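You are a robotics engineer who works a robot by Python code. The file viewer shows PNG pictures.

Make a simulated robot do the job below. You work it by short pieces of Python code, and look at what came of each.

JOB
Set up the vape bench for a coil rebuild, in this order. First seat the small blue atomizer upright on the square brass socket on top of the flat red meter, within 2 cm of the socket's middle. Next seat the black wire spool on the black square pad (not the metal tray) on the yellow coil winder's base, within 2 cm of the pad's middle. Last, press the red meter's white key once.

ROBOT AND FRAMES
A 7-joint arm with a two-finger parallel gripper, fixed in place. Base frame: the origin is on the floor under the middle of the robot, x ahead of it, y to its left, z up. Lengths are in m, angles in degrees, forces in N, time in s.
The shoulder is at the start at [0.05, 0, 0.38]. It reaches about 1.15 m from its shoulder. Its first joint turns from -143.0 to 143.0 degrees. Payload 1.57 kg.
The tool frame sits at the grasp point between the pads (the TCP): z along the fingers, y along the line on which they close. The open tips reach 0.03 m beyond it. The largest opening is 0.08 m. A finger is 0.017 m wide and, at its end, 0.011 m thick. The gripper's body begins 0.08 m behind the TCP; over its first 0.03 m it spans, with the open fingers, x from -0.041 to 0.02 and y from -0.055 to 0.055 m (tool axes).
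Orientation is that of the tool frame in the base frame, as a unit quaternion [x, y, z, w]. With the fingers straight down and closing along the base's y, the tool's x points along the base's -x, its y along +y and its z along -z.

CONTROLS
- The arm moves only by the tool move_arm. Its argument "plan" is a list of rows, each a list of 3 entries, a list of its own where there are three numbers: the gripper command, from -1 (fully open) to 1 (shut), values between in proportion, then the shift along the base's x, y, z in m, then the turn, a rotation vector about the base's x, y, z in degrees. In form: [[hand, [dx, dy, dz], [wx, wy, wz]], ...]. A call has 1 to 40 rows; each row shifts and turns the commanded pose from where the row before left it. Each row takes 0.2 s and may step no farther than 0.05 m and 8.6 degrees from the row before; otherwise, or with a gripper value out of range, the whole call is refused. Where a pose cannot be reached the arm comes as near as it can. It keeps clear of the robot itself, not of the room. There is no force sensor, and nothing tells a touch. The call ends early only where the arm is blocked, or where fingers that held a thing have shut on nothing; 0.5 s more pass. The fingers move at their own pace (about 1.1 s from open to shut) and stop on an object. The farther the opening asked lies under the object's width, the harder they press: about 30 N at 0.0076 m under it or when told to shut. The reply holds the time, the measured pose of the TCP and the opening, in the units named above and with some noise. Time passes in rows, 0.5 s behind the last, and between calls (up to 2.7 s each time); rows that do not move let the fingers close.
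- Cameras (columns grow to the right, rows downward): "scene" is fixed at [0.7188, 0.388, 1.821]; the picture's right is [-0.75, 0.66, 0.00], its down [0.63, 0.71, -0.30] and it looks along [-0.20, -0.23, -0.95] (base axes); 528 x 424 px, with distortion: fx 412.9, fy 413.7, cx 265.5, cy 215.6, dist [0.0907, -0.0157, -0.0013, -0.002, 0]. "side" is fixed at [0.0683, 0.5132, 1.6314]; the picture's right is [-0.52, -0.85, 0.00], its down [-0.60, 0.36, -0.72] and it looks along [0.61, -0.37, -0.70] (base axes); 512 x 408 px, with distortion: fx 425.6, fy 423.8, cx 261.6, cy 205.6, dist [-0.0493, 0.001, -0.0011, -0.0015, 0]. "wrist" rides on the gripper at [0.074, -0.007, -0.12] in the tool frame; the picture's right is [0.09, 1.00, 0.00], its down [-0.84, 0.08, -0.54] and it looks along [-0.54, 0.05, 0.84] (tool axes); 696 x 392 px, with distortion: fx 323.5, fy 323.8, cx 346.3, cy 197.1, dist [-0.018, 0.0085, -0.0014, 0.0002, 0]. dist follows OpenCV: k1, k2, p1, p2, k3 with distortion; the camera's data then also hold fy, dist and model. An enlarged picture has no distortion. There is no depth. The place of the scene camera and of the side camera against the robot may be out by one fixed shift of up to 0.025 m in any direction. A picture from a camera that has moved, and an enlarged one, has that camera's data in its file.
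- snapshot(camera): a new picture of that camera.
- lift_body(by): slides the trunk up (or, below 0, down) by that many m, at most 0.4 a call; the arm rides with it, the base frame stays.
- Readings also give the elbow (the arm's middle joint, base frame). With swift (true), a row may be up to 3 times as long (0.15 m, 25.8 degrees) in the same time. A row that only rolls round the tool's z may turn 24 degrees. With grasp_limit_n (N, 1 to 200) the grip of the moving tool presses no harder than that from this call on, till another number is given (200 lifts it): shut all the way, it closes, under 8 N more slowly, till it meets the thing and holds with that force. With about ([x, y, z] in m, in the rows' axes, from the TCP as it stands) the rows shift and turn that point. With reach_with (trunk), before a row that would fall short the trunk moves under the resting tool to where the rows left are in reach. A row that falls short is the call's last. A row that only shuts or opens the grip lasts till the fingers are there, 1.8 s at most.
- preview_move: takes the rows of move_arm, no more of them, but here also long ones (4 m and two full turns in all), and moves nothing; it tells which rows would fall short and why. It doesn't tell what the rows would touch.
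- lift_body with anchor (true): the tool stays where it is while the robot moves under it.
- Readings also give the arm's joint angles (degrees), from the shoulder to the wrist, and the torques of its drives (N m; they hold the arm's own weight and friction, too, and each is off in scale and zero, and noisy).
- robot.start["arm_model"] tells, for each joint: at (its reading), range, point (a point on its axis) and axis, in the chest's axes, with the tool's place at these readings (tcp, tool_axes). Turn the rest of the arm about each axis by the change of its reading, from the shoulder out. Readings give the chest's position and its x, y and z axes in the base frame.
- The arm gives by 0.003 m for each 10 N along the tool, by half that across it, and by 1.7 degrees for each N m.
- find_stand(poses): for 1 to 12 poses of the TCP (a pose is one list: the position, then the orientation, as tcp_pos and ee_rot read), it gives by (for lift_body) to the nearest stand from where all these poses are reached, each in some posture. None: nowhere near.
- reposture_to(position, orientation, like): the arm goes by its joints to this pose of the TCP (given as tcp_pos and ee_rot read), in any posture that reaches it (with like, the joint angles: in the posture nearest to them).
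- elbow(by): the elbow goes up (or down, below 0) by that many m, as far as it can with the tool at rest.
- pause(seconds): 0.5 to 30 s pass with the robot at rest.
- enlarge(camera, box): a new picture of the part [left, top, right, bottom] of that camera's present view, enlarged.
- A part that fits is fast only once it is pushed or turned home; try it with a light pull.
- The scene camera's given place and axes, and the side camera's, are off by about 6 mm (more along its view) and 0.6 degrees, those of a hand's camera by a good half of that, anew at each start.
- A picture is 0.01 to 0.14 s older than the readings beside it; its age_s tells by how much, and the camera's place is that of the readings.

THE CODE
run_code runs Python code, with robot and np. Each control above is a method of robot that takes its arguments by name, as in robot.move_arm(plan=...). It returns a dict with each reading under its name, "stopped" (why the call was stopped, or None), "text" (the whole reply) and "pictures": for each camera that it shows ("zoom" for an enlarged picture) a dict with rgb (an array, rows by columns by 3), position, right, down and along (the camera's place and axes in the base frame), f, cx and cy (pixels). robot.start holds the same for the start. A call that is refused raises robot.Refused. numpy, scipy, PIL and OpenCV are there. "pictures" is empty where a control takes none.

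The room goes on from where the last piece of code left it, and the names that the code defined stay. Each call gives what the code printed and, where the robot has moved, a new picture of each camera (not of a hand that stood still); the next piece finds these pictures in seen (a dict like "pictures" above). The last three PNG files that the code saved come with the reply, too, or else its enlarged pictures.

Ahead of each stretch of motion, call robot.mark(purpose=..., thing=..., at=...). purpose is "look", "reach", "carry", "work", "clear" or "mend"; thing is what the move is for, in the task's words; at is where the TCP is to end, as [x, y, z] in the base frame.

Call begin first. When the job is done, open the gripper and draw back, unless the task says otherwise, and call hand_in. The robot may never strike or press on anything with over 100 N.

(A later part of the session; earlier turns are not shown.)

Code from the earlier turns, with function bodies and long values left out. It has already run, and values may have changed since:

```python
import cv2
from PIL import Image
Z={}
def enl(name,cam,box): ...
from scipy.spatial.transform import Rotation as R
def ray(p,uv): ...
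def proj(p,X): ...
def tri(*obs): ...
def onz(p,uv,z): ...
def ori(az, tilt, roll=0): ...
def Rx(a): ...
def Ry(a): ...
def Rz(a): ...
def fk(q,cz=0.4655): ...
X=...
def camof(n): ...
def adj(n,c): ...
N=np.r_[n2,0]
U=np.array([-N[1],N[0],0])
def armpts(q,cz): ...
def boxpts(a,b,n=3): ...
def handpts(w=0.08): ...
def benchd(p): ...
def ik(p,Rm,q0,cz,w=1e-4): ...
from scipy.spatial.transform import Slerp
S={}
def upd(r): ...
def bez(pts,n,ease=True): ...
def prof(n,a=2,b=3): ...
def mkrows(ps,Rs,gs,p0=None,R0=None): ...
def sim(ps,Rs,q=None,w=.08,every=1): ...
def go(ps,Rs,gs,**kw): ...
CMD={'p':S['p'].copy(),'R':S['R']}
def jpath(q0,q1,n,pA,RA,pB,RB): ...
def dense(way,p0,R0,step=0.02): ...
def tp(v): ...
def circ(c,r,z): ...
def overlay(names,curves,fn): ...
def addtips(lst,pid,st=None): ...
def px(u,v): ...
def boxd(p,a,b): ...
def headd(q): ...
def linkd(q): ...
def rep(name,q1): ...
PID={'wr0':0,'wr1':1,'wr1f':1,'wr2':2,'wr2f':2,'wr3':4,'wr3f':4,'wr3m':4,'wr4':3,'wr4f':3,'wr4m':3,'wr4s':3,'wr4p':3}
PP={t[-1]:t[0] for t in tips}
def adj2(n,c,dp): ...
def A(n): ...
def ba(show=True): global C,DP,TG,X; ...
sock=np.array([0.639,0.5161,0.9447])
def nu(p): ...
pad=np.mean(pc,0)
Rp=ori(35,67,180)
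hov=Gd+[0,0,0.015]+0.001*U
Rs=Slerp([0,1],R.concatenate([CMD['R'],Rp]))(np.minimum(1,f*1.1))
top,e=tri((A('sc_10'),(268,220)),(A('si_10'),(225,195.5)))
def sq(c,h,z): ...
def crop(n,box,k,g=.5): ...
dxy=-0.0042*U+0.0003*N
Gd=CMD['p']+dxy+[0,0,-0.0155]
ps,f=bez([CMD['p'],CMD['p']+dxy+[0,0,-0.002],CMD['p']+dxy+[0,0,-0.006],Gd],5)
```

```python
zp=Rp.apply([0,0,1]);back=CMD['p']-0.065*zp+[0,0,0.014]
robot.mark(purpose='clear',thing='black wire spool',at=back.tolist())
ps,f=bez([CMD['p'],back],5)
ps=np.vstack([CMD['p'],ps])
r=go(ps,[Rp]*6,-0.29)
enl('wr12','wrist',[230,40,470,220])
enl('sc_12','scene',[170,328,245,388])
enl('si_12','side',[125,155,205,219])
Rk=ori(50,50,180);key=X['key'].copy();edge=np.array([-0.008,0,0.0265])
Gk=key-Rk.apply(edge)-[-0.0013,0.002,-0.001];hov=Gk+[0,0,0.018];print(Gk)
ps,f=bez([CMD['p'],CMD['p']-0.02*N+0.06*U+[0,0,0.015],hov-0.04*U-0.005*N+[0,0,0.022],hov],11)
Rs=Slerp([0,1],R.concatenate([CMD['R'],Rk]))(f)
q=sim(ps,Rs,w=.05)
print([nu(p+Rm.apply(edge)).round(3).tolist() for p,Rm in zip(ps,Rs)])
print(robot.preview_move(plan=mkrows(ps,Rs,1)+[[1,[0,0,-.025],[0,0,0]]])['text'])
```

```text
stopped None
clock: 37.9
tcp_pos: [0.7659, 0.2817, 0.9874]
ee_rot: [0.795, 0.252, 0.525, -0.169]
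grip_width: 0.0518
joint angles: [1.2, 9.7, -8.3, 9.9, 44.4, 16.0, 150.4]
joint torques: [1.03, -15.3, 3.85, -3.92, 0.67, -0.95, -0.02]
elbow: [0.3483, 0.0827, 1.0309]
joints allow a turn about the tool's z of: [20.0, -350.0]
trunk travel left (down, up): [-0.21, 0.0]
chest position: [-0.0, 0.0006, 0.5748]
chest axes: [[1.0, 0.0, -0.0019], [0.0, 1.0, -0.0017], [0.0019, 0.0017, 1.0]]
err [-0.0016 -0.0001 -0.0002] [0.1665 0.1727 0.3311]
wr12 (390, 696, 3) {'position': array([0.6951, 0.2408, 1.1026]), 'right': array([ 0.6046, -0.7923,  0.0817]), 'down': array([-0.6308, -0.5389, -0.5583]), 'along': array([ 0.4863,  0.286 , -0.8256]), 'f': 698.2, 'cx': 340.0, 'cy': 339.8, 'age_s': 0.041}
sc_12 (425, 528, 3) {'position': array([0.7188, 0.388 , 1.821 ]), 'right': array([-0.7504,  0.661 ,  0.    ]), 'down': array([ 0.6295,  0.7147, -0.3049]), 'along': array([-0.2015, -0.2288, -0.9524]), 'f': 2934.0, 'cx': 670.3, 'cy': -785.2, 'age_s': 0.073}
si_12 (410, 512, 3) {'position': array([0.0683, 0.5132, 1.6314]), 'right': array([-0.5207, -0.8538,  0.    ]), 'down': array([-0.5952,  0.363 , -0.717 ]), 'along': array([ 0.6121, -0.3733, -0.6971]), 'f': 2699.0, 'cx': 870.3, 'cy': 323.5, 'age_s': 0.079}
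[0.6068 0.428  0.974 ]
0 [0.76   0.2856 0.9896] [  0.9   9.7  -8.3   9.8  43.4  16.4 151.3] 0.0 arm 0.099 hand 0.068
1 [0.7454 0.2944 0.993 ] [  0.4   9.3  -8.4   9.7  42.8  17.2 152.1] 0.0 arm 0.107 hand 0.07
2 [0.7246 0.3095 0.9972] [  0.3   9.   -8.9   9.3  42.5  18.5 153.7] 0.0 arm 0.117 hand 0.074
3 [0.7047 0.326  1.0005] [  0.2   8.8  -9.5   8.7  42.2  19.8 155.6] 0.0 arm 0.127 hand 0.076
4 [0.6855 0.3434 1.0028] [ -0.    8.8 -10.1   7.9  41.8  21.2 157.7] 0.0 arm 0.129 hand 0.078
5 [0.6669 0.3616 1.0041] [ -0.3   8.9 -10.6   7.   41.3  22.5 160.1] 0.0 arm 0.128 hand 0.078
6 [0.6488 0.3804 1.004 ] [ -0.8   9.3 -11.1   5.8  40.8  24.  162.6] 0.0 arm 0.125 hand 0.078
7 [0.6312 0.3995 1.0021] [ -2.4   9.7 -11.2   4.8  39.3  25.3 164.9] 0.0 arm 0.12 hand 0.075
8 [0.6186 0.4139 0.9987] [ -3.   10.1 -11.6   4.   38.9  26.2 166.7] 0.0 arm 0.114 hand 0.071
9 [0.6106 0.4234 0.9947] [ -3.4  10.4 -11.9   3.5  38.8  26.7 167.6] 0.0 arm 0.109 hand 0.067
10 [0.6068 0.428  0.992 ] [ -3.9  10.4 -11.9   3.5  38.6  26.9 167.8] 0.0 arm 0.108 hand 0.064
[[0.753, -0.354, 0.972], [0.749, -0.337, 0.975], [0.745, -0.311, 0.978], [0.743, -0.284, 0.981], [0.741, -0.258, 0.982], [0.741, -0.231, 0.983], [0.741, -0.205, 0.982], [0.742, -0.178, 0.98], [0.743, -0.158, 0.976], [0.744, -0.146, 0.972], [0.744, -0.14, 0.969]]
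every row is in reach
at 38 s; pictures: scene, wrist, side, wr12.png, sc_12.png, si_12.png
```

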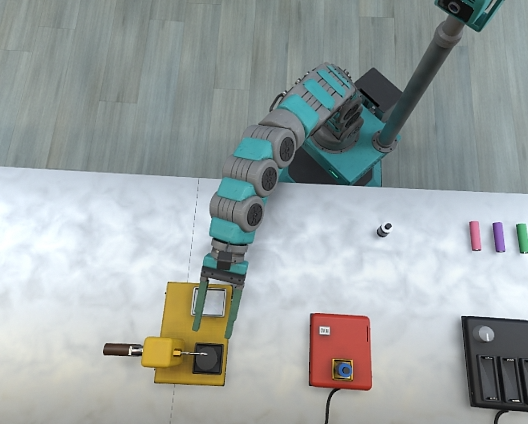

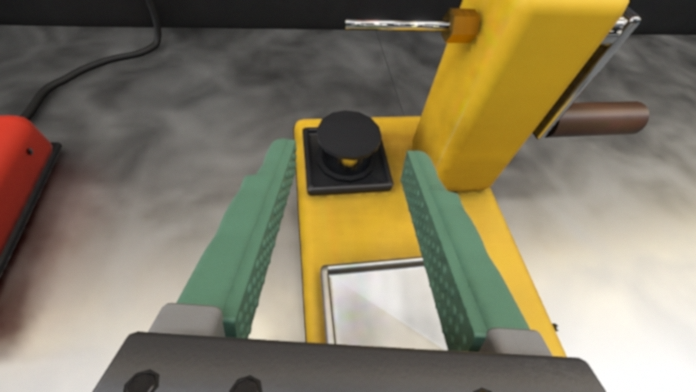

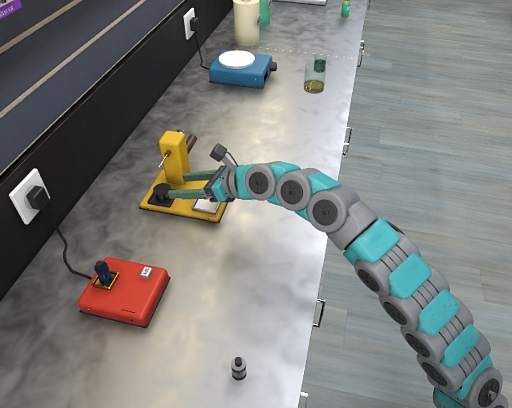

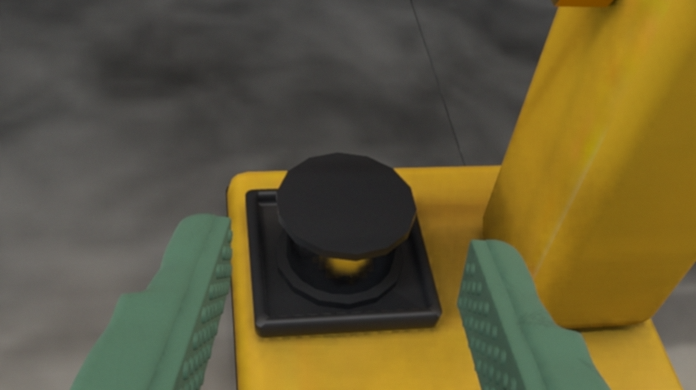

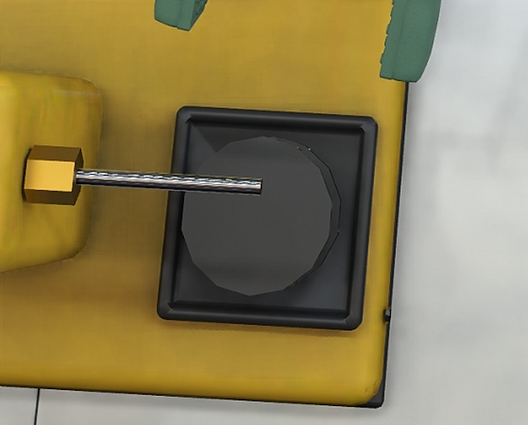

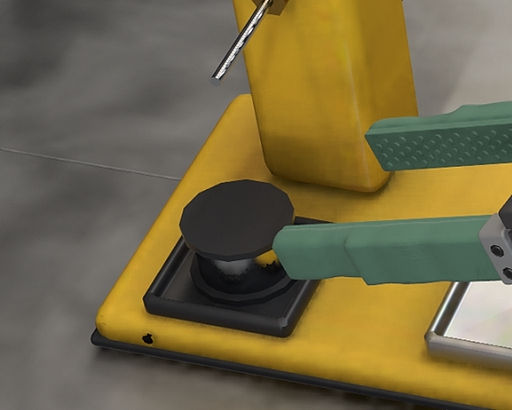

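```python
Rk=ori(53,52,180)
Gk=key-Rk.apply(edge)-[-0.0013,0.002,-0.001];hov=Gk+[0,0,0.015]
ps,f=bez([CMD['p'],CMD['p']-0.02*N+0.06*U+[0,0,0.012],hov-0.04*U-0.005*N+[0,0,0.022],hov],11)
Rs=Slerp([0,1],R.concatenate([CMD['R'],Rk]))(f)
t=robot.preview_move(plan=mkrows(ps,Rs,1)+[[1,[0,0,-.025],[0,0,0]]])['text'];print(t)
if t.startswith('every'):
    robot.mark(purpose='reach',thing="red meter's white key",at=hov.tolist())
    r=go(ps,Rs,1)
    enl('wr13','wrist',[260,110,440,240]);PID['wr13']=10;PP[10]=S['p'].copy()
    enl('sc_13','scene',[296,302,356,350])
    enl('si_13','side',[115,240,180,292])
```

```text
every row is in reach
stopped None
clock: 40.5
tcp_pos: [0.6056, 0.4284, 0.99]
ee_rot: [0.805, 0.4, 0.392, -0.195]
grip_width: 0.0
joint angles: [-0.8, 9.3, -12.8, 5.1, 45.9, 25.5, 161.7]
joint torques: [0.86, -14.86, 6.37, -3.03, 0.53, -1.06, -0.03]
elbow: [0.3031, 0.1431, 1.0487]
joints allow a turn about the tool's z of: [10.0, -350.0]
trunk travel left (down, up): [-0.21, 0.0]
chest position: [-0.0002, 0.0009, 0.5744]
chest axes: [[1.0, 0.0001, -0.0016], [-0.0001, 1.0, -0.0022], [0.0016, 0.0022, 1.0]]
err [-0.0014  0.0015  0.0016] [-0.0373  0.0533 -0.1452]
wr13 (390, 696, 3) {'position': array([0.5686, 0.3924, 1.1221]), 'right': array([ 0.8283, -0.5558,  0.0719]), 'down': array([-0.5076, -0.7984, -0.3239]), 'along': array([ 0.2374,  0.2317, -0.9434]), 'f': 968.8, 'cx': 336.8, 'cy': 260.7, 'age_s': 0.042}
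sc_13 (425, 528, 3) {'position': array([0.7188, 0.388 , 1.821 ]), 'right': array([-0.7504,  0.661 ,  0.    ]), 'down': array([ 0.6295,  0.7147, -0.3049]), 'along': array([-0.2015, -0.2288, -0.9524]), 'f': 3656.7, 'cx': -268.7, 'cy': -756.3, 'age_s': 0.074}
si_13 (410, 512, 3) {'position': array([0.0683, 0.5132, 1.6314]), 'right': array([-0.5207, -0.8538,  0.    ]), 'down': array([-0.5952,  0.363 , -0.717 ]), 'along': array([ 0.6121, -0.3733, -0.6971]), 'f': 3296.5, 'cx': 1143.9, 'cy': -268.2, 'age_s': 0.08}
at 40 s; pictures: scene, wrist, side, wr13.png, sc_13.png, si_13.png
```

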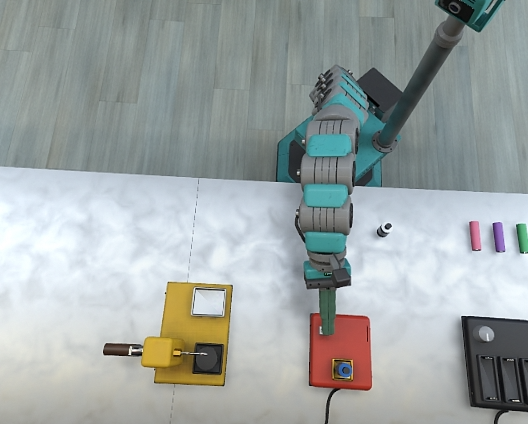

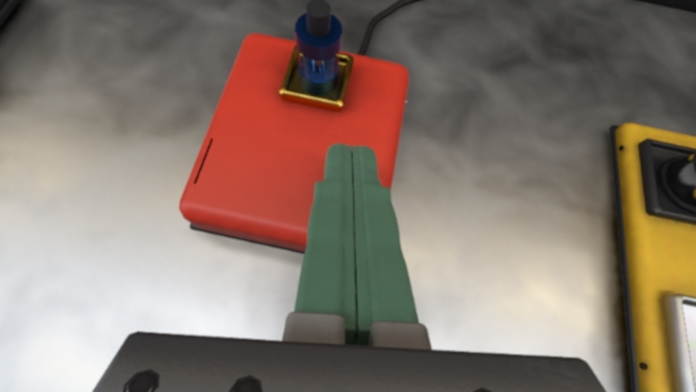

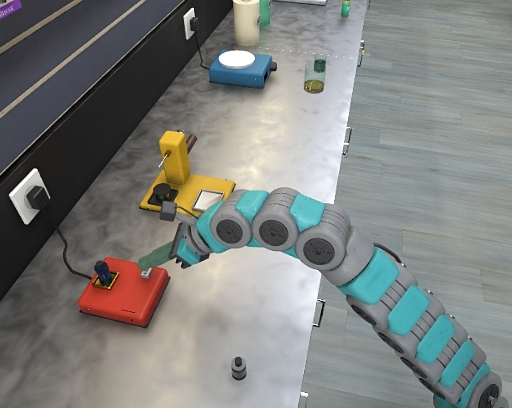

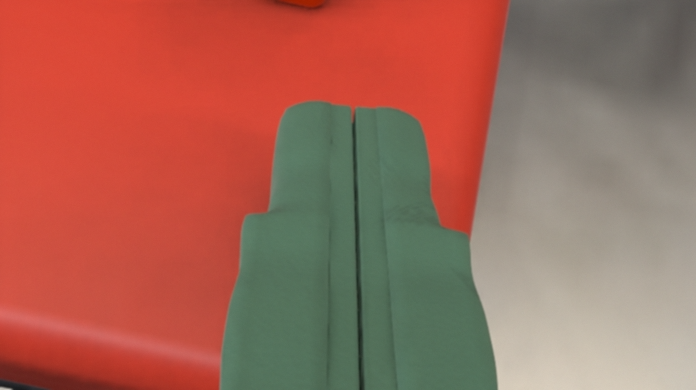

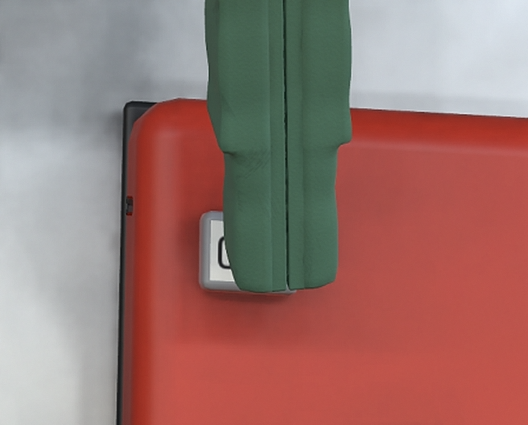

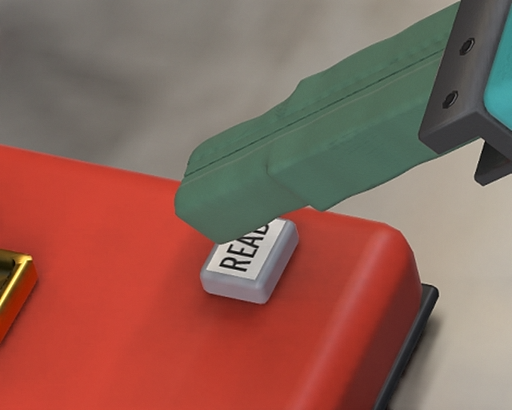

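```python
t_up,e=tri((A('sc_13'),(288,289)),(A('si_13'),(181,179)));t_lo=t_up+S['R'].apply([-0.0164,0,0])
print(e,nu(t_up),nu(t_lo),'by reading',nu(S['p']+S['R'].apply(edge)),'key',nu(key))
overlay(['sc_13','si_13'],[np.array([t_up+S['R'].apply(v) for v in [[0,-.01,0],[0,.01,0],[-.0164,.01,0],[-.0164,-.01,0],[0,-.01,0]]]),np.array([key+a*.009*N+b*.011*U for a,b in [(1,1),(1,-1),(-1,-1),(-1,1),(1,1)]])],'o.png')
```

```text
[0.0003, 0.0003] [ 0.754  -0.1332  0.9795] [ 0.744  -0.1344  0.9666] by reading [ 0.7444 -0.1379  0.9674] key [ 0.7447 -0.1376  0.9498]
at 40 s; pictures: o.png
```

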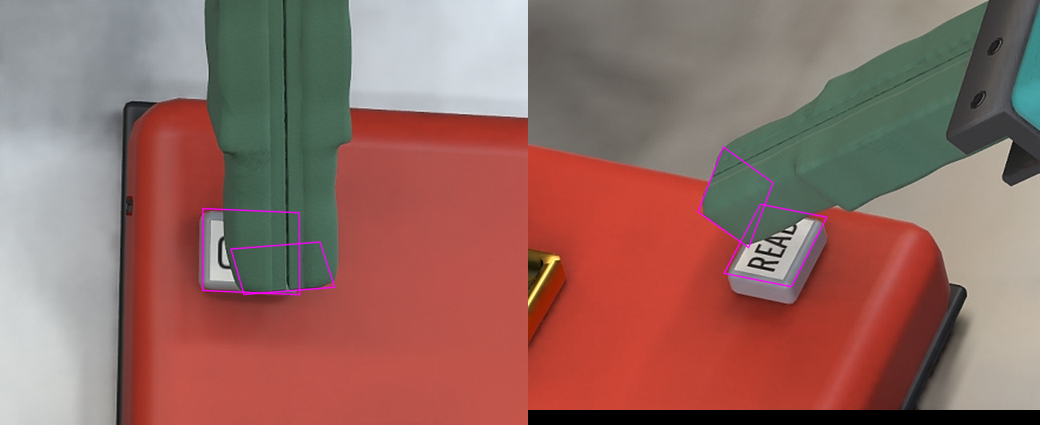

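```python
tau0=S['tau'].copy();p_h=S['p'].copy()
dxy=-0.0025*U+0.0007*N
Gk=CMD['p']+dxy+[0,0,-0.0235]
robot.mark(purpose='work',thing="red meter's white key",at=Gk.tolist())
ps,f=bez([CMD['p'],CMD['p']+dxy+[0,0,-0.003],CMD['p']+dxy+[0,0,-0.008],Gk],6)
r=go(ps,[Rk]*6,1);print(S['tau']-tau0,S['p']-p_h)
enl('sc_14','scene',[296,302,356,350])
enl('si_14','side',[115,240,180,292])
```

```text
stopped None
clock: 42.0
tcp_pos: [0.6084, 0.4273, 0.9676]
ee_rot: [0.804, 0.4, 0.394, -0.197]
grip_width: 0.0
joint angles: [-2.1, 8.0, -12.9, 8.1, 48.7, 23.4, 155.7]
joint torques: [0.25, -2.49, 2.24, 4.85, 0.14, 4.03, -0.04]
elbow: [0.2886, 0.1466, 1.0487]
joints allow a turn about the tool's z of: [10.0, -350.0]
trunk travel left (down, up): [-0.21, 0.0]
chest position: [-0.0004, 0.0003, 0.5751]
chest axes: [[1.0, 0.0, -0.001], [0.0, 1.0, -0.0019], [0.001, 0.0019, 1.0]]
err [-0.0008  0.0017  0.0027] [ 0.2613 -0.0841 -0.0541]
[-0.61 12.37 -4.13  7.88 -0.39  5.09 -0.01] [ 0.0028 -0.0011 -0.0224]
sc_14 (425, 528, 3) {'position': array([0.7188, 0.388 , 1.821 ]), 'right': array([-0.7504,  0.661 ,  0.    ]), 'down': array([ 0.6295,  0.7147, -0.3049]), 'along': array([-0.2015, -0.2288, -0.9524]), 'f': 3656.7, 'cx': -268.7, 'cy': -756.3, 'age_s': 0.091}
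si_14 (410, 512, 3) {'position': array([0.0683, 0.5132, 1.6314]), 'right': array([-0.5207, -0.8538,  0.    ]), 'down': array([-0.5952,  0.363 , -0.717 ]), 'along': array([ 0.6121, -0.3733, -0.6971]), 'f': 3296.5, 'cx': 1143.9, 'cy': -268.2, 'age_s': 0.097}
at 42 s; pictures: scene, wrist, side, sc_14.png, si_14.png
```

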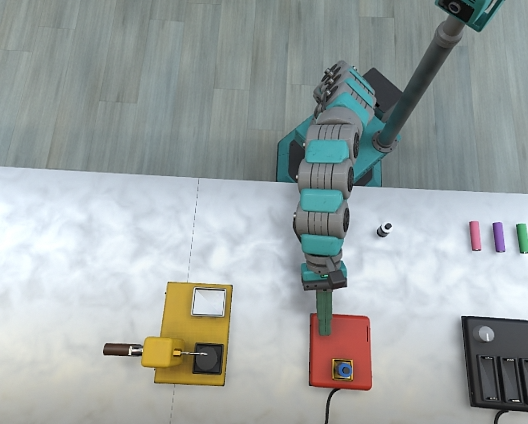

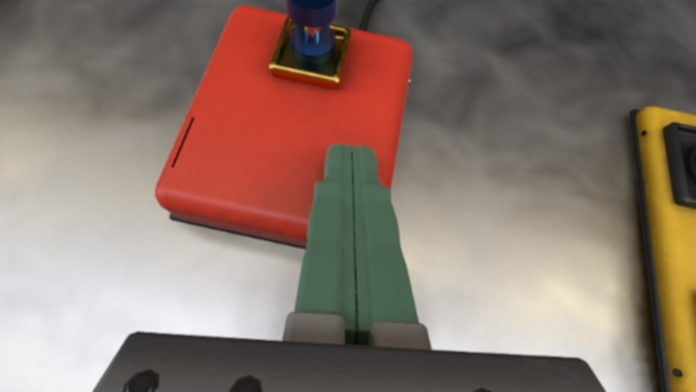

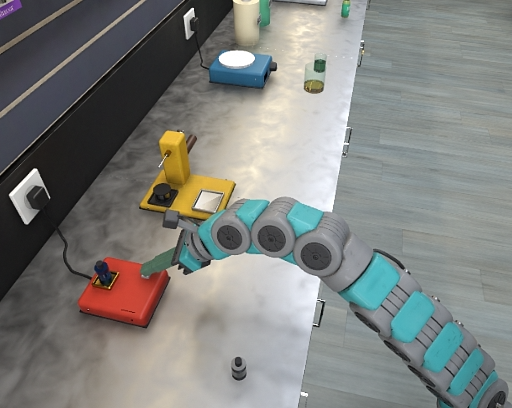

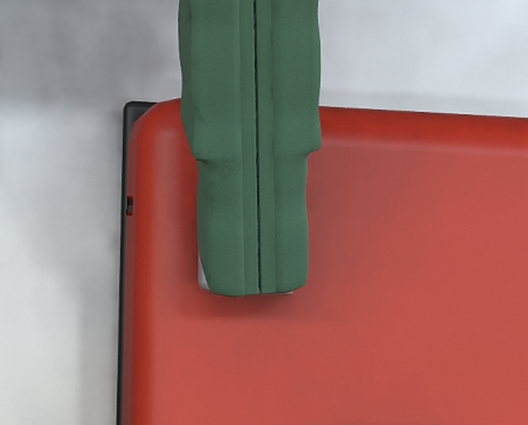

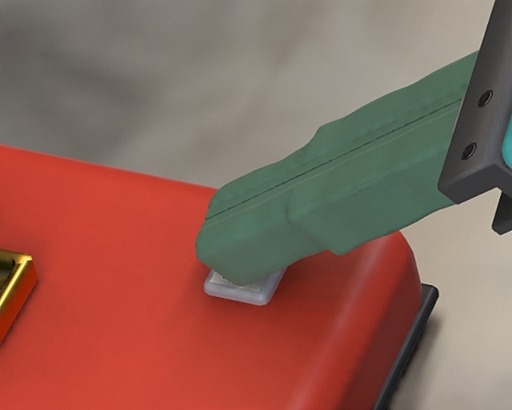

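```python
Gk=CMD['p']+[0,0,-0.002]
robot.mark(purpose='work',thing="red meter's white key",at=Gk.tolist())
r=go(np.array([Gk]),[Rk],1);print(S['tau']-tau0,S['p']-p_h)
enl('si_15','side',[115,240,180,292])
Image.fromarray(np.hstack([cv2.resize(np.ascontiguousarray(Z[n]['rgb'][215:325,185:310]),None,fx=4,fy=4,interpolation=cv2.INTER_CUBIC) for n in ('si_13','si_14','si_15')])).save('k.png')
```

```text
stopped None
clock: 42.7
tcp_pos: [0.6067, 0.4268, 0.9683]
ee_rot: [0.802, 0.402, 0.395, -0.199]
grip_width: 0.0
joint angles: [-2.4, 7.9, -12.8, 8.4, 49.1, 23.3, 154.8]
joint torques: [-0.14, 2.85, -0.8, 12.82, -0.14, 6.62, -0.06]
elbow: [0.2854, 0.1456, 1.0492]
joints allow a turn about the tool's z of: [10.0, -350.0]
trunk travel left (down, up): [-0.21, 0.0]
chest position: [-0.0007, 0.0001, 0.5751]
chest axes: [[1.0, 0.0, -0.0006], [0.0, 1.0, -0.0015], [0.0006, 0.0015, 1.0]]
err [-0.0025  0.0012  0.0054] [ 0.4465 -0.219   0.2896]
[-1.   17.71 -7.17 15.85 -0.67  7.68 -0.03] [ 0.0011 -0.0016 -0.0217]
si_15 (410, 512, 3) {'position': array([0.0683, 0.5132, 1.6314]), 'right': array([-0.5207, -0.8538,  0.    ]), 'down': array([-0.5952,  0.363 , -0.717 ]), 'along': array([ 0.6121, -0.3733, -0.6971]), 'f': 3296.5, 'cx': 1143.9, 'cy': -268.2, 'age_s': 0.081}
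at 43 s; pictures: scene, wrist, side, si_15.png, k.png
```

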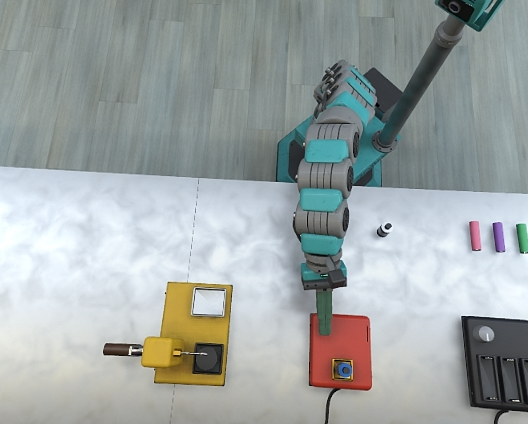

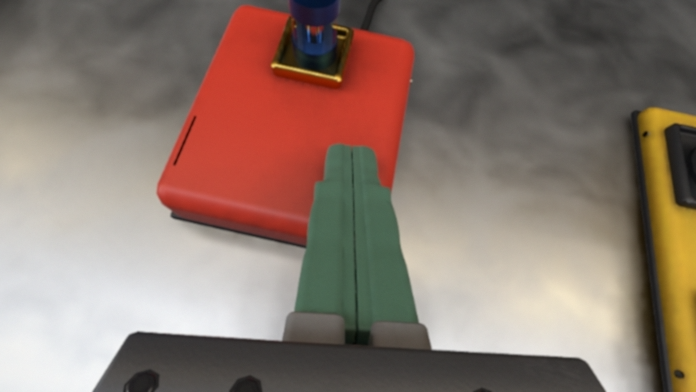

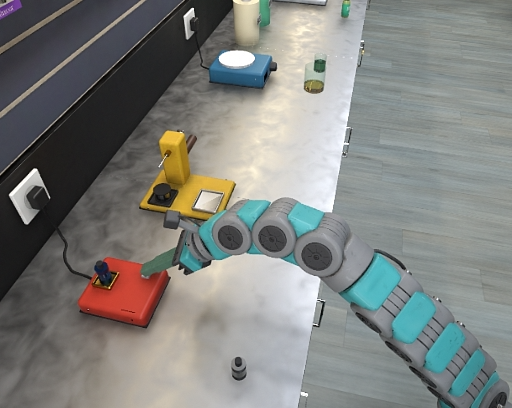

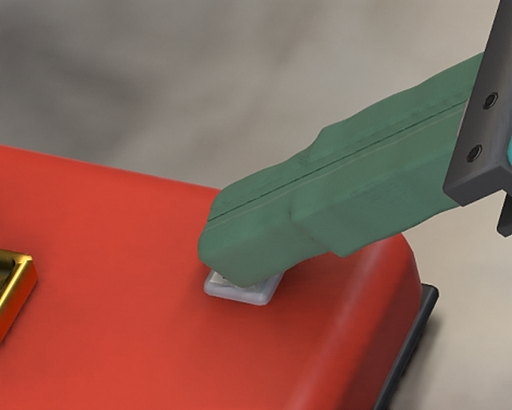

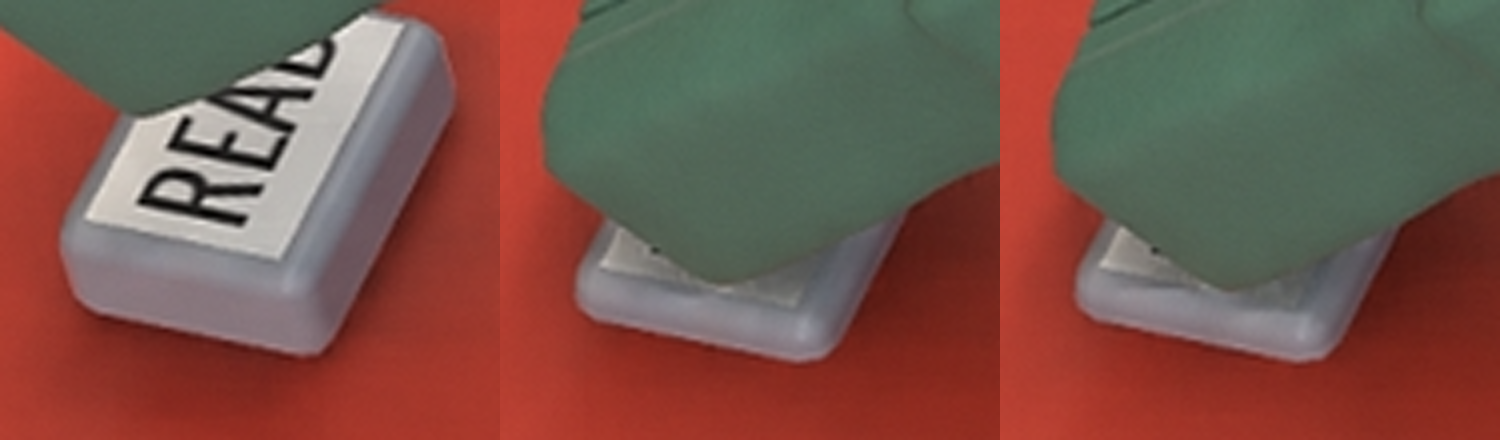

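```python
end=np.array([0.562,0.345,1.045])
ps,f=bez([CMD['p'],CMD['p']+[0,0,0.04]-0.006*N,end],7)
Rs=Slerp([0,1],R.concatenate([CMD['R'],ori(50,57,180)]))(f)
q=S['q'];hd=[]
for p,Rm in zip(ps,Rs):
    q,e=ik(p,Rm,q,S['cz']);hd.append(headd(q));print(p,q.round(1),round(e,4),hd[-1])
gs=[1,-1,-1,-1,-1,-1,-1]
t=robot.preview_move(plan=mkrows(ps,Rs,gs))['text'];print(t)
if t.startswith('every') and min(hd)>0.04:
    robot.mark(purpose='clear',thing="red meter's white key",at=end.tolist())
    r=go(ps,Rs,gs)
    enl('sc_16','scene',[170,290,390,400])
    enl('si_16','side',[72,245,182,333])
    enl('si_16w','side',[125,122,250,228])
    print('atomizer offset',X['seated'][:2]-sock[:2])
    overlay(['si_16','si_16w'],[circ(sock,.0058,.9972),circ(pad,.021,.9505)],'o.png')
```

```text
[0.6078 0.4237 0.9721] [ -2.3   8.1 -12.8   8.   48.1  23.5 156. ] 0.0 0.1502
[0.6027 0.4156 0.9885] [ -1.7   7.8 -12.4   7.8  48.2  23.9 156.6] 0.0 0.1481
[0.5923 0.3981 1.0085] [ -1.7   6.7 -11.4   8.5  48.7  24.1 155.4] 0.0 0.1384
[0.5806 0.3778 1.0247] [ -2.    5.5 -10.4   9.7  49.2  24.  153.3] 0.0 0.1255
[0.5714 0.3616 1.0353] [ -2.1   4.5  -9.5  10.6  49.4  23.9 151.6] 0.0 0.1161
[0.5652 0.3506 1.0419] [ -1.5   3.9  -9.2  11.2  50.2  23.9 150.3] 0.0 0.1103
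[0.562 0.345 1.045] [ -1.5   3.6  -8.9  11.5  50.2  23.9 149.8] 0.0 0.1075
every row is in reach
stopped None
clock: 44.9
tcp_pos: [0.5606, 0.3453, 1.0457]
ee_rot: [0.796, 0.373, 0.432, -0.203]
grip_width: 0.0799
joint angles: [-2.7, 3.7, -8.3, 11.4, 49.0, 24.0, 150.0]
joint torques: [0.21, -9.77, 4.87, -6.5, 0.9, -0.52, -0.01]
elbow: [0.217, 0.0974, 1.0959]
joints allow a turn about the tool's z of: [20.0, -330.0]
trunk travel left (down, up): [-0.21, 0.0]
chest position: [-0.0005, 0.0003, 0.575]
chest axes: [[1.0, 0.0, -0.0009], [0.0, 1.0, -0.0019], [0.0009, 0.0019, 1.0]]
err [-0.0014  0.0003  0.0007] [0.0354 0.0379 0.243 ]
sc_16 (425, 528, 3) {'position': array([0.7188, 0.388 , 1.821 ]), 'right': array([-0.7504,  0.661 ,  0.    ]), 'down': array([ 0.6295,  0.7147, -0.3049]), 'along': array([-0.2015, -0.2288, -0.9524]), 'f': 999.5, 'cx': 229.1, 'cy': -85.2, 'age_s': 0.076}
si_16 (410, 512, 3) {'position': array([0.0683, 0.5132, 1.6314]), 'right': array([-0.5207, -0.8538,  0.    ]), 'down': array([-0.5952,  0.363 , -0.717 ]), 'along': array([ 0.6121, -0.3733, -0.6971]), 'f': 1933.0, 'cx': 873.2, 'cy': -180.3, 'age_s': 0.082}
si_16w (410, 512, 3) {'position': array([0.0683, 0.5132, 1.6314]), 'right': array([-0.5207, -0.8538,  0.    ]), 'down': array([-0.5952,  0.363 , -0.717 ]), 'along': array([ 0.6121, -0.3733, -0.6971]), 'f': 1628.8, 'cx': 540.8, 'cy': 322.8, 'age_s': 0.082}
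atomizer offset [ 0.001 -0.001]
at 45 s; pictures: scene, wrist, side, si_16.png, si_16w.png, o.png
```

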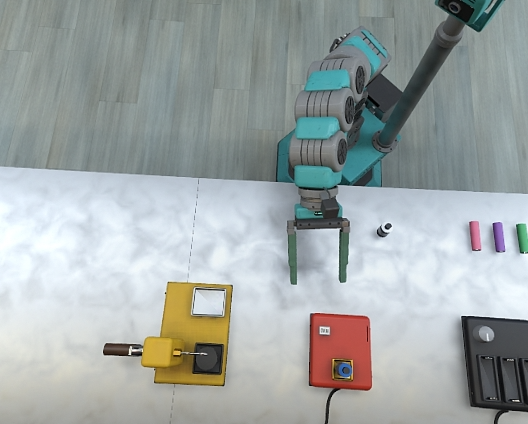

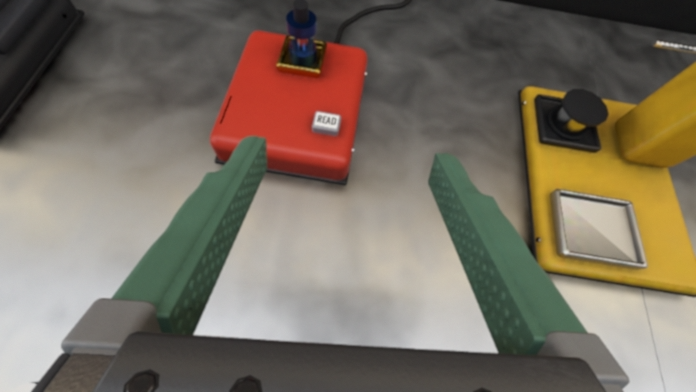

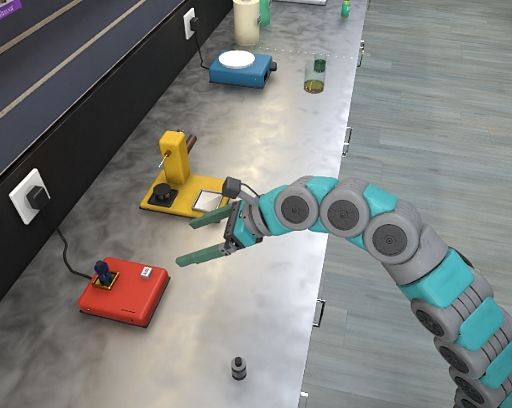

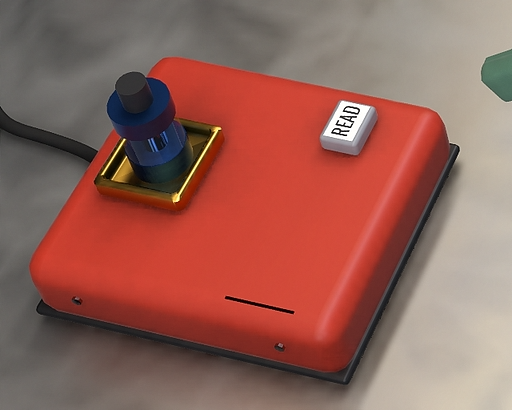

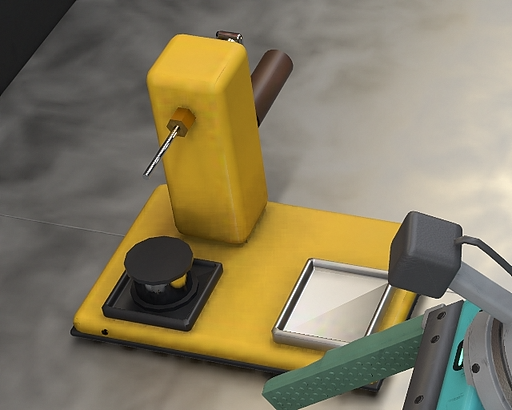

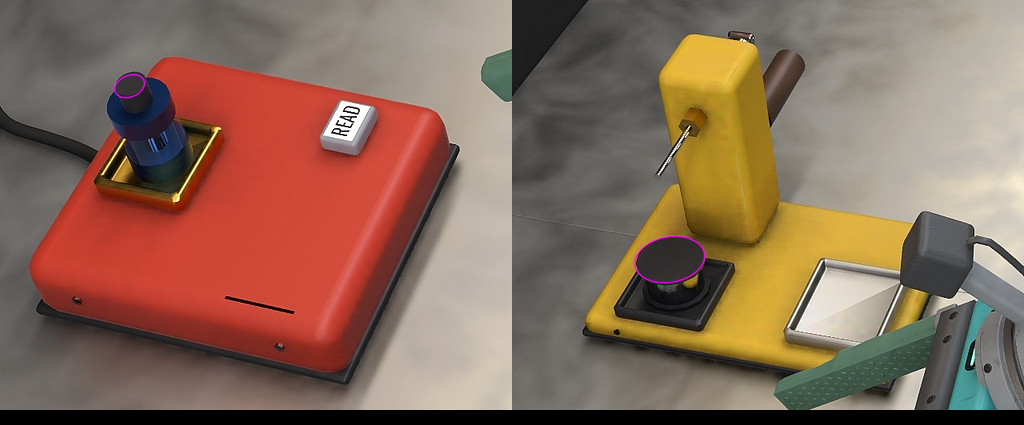

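Request:
hand_in()

```text
Handed in.
```

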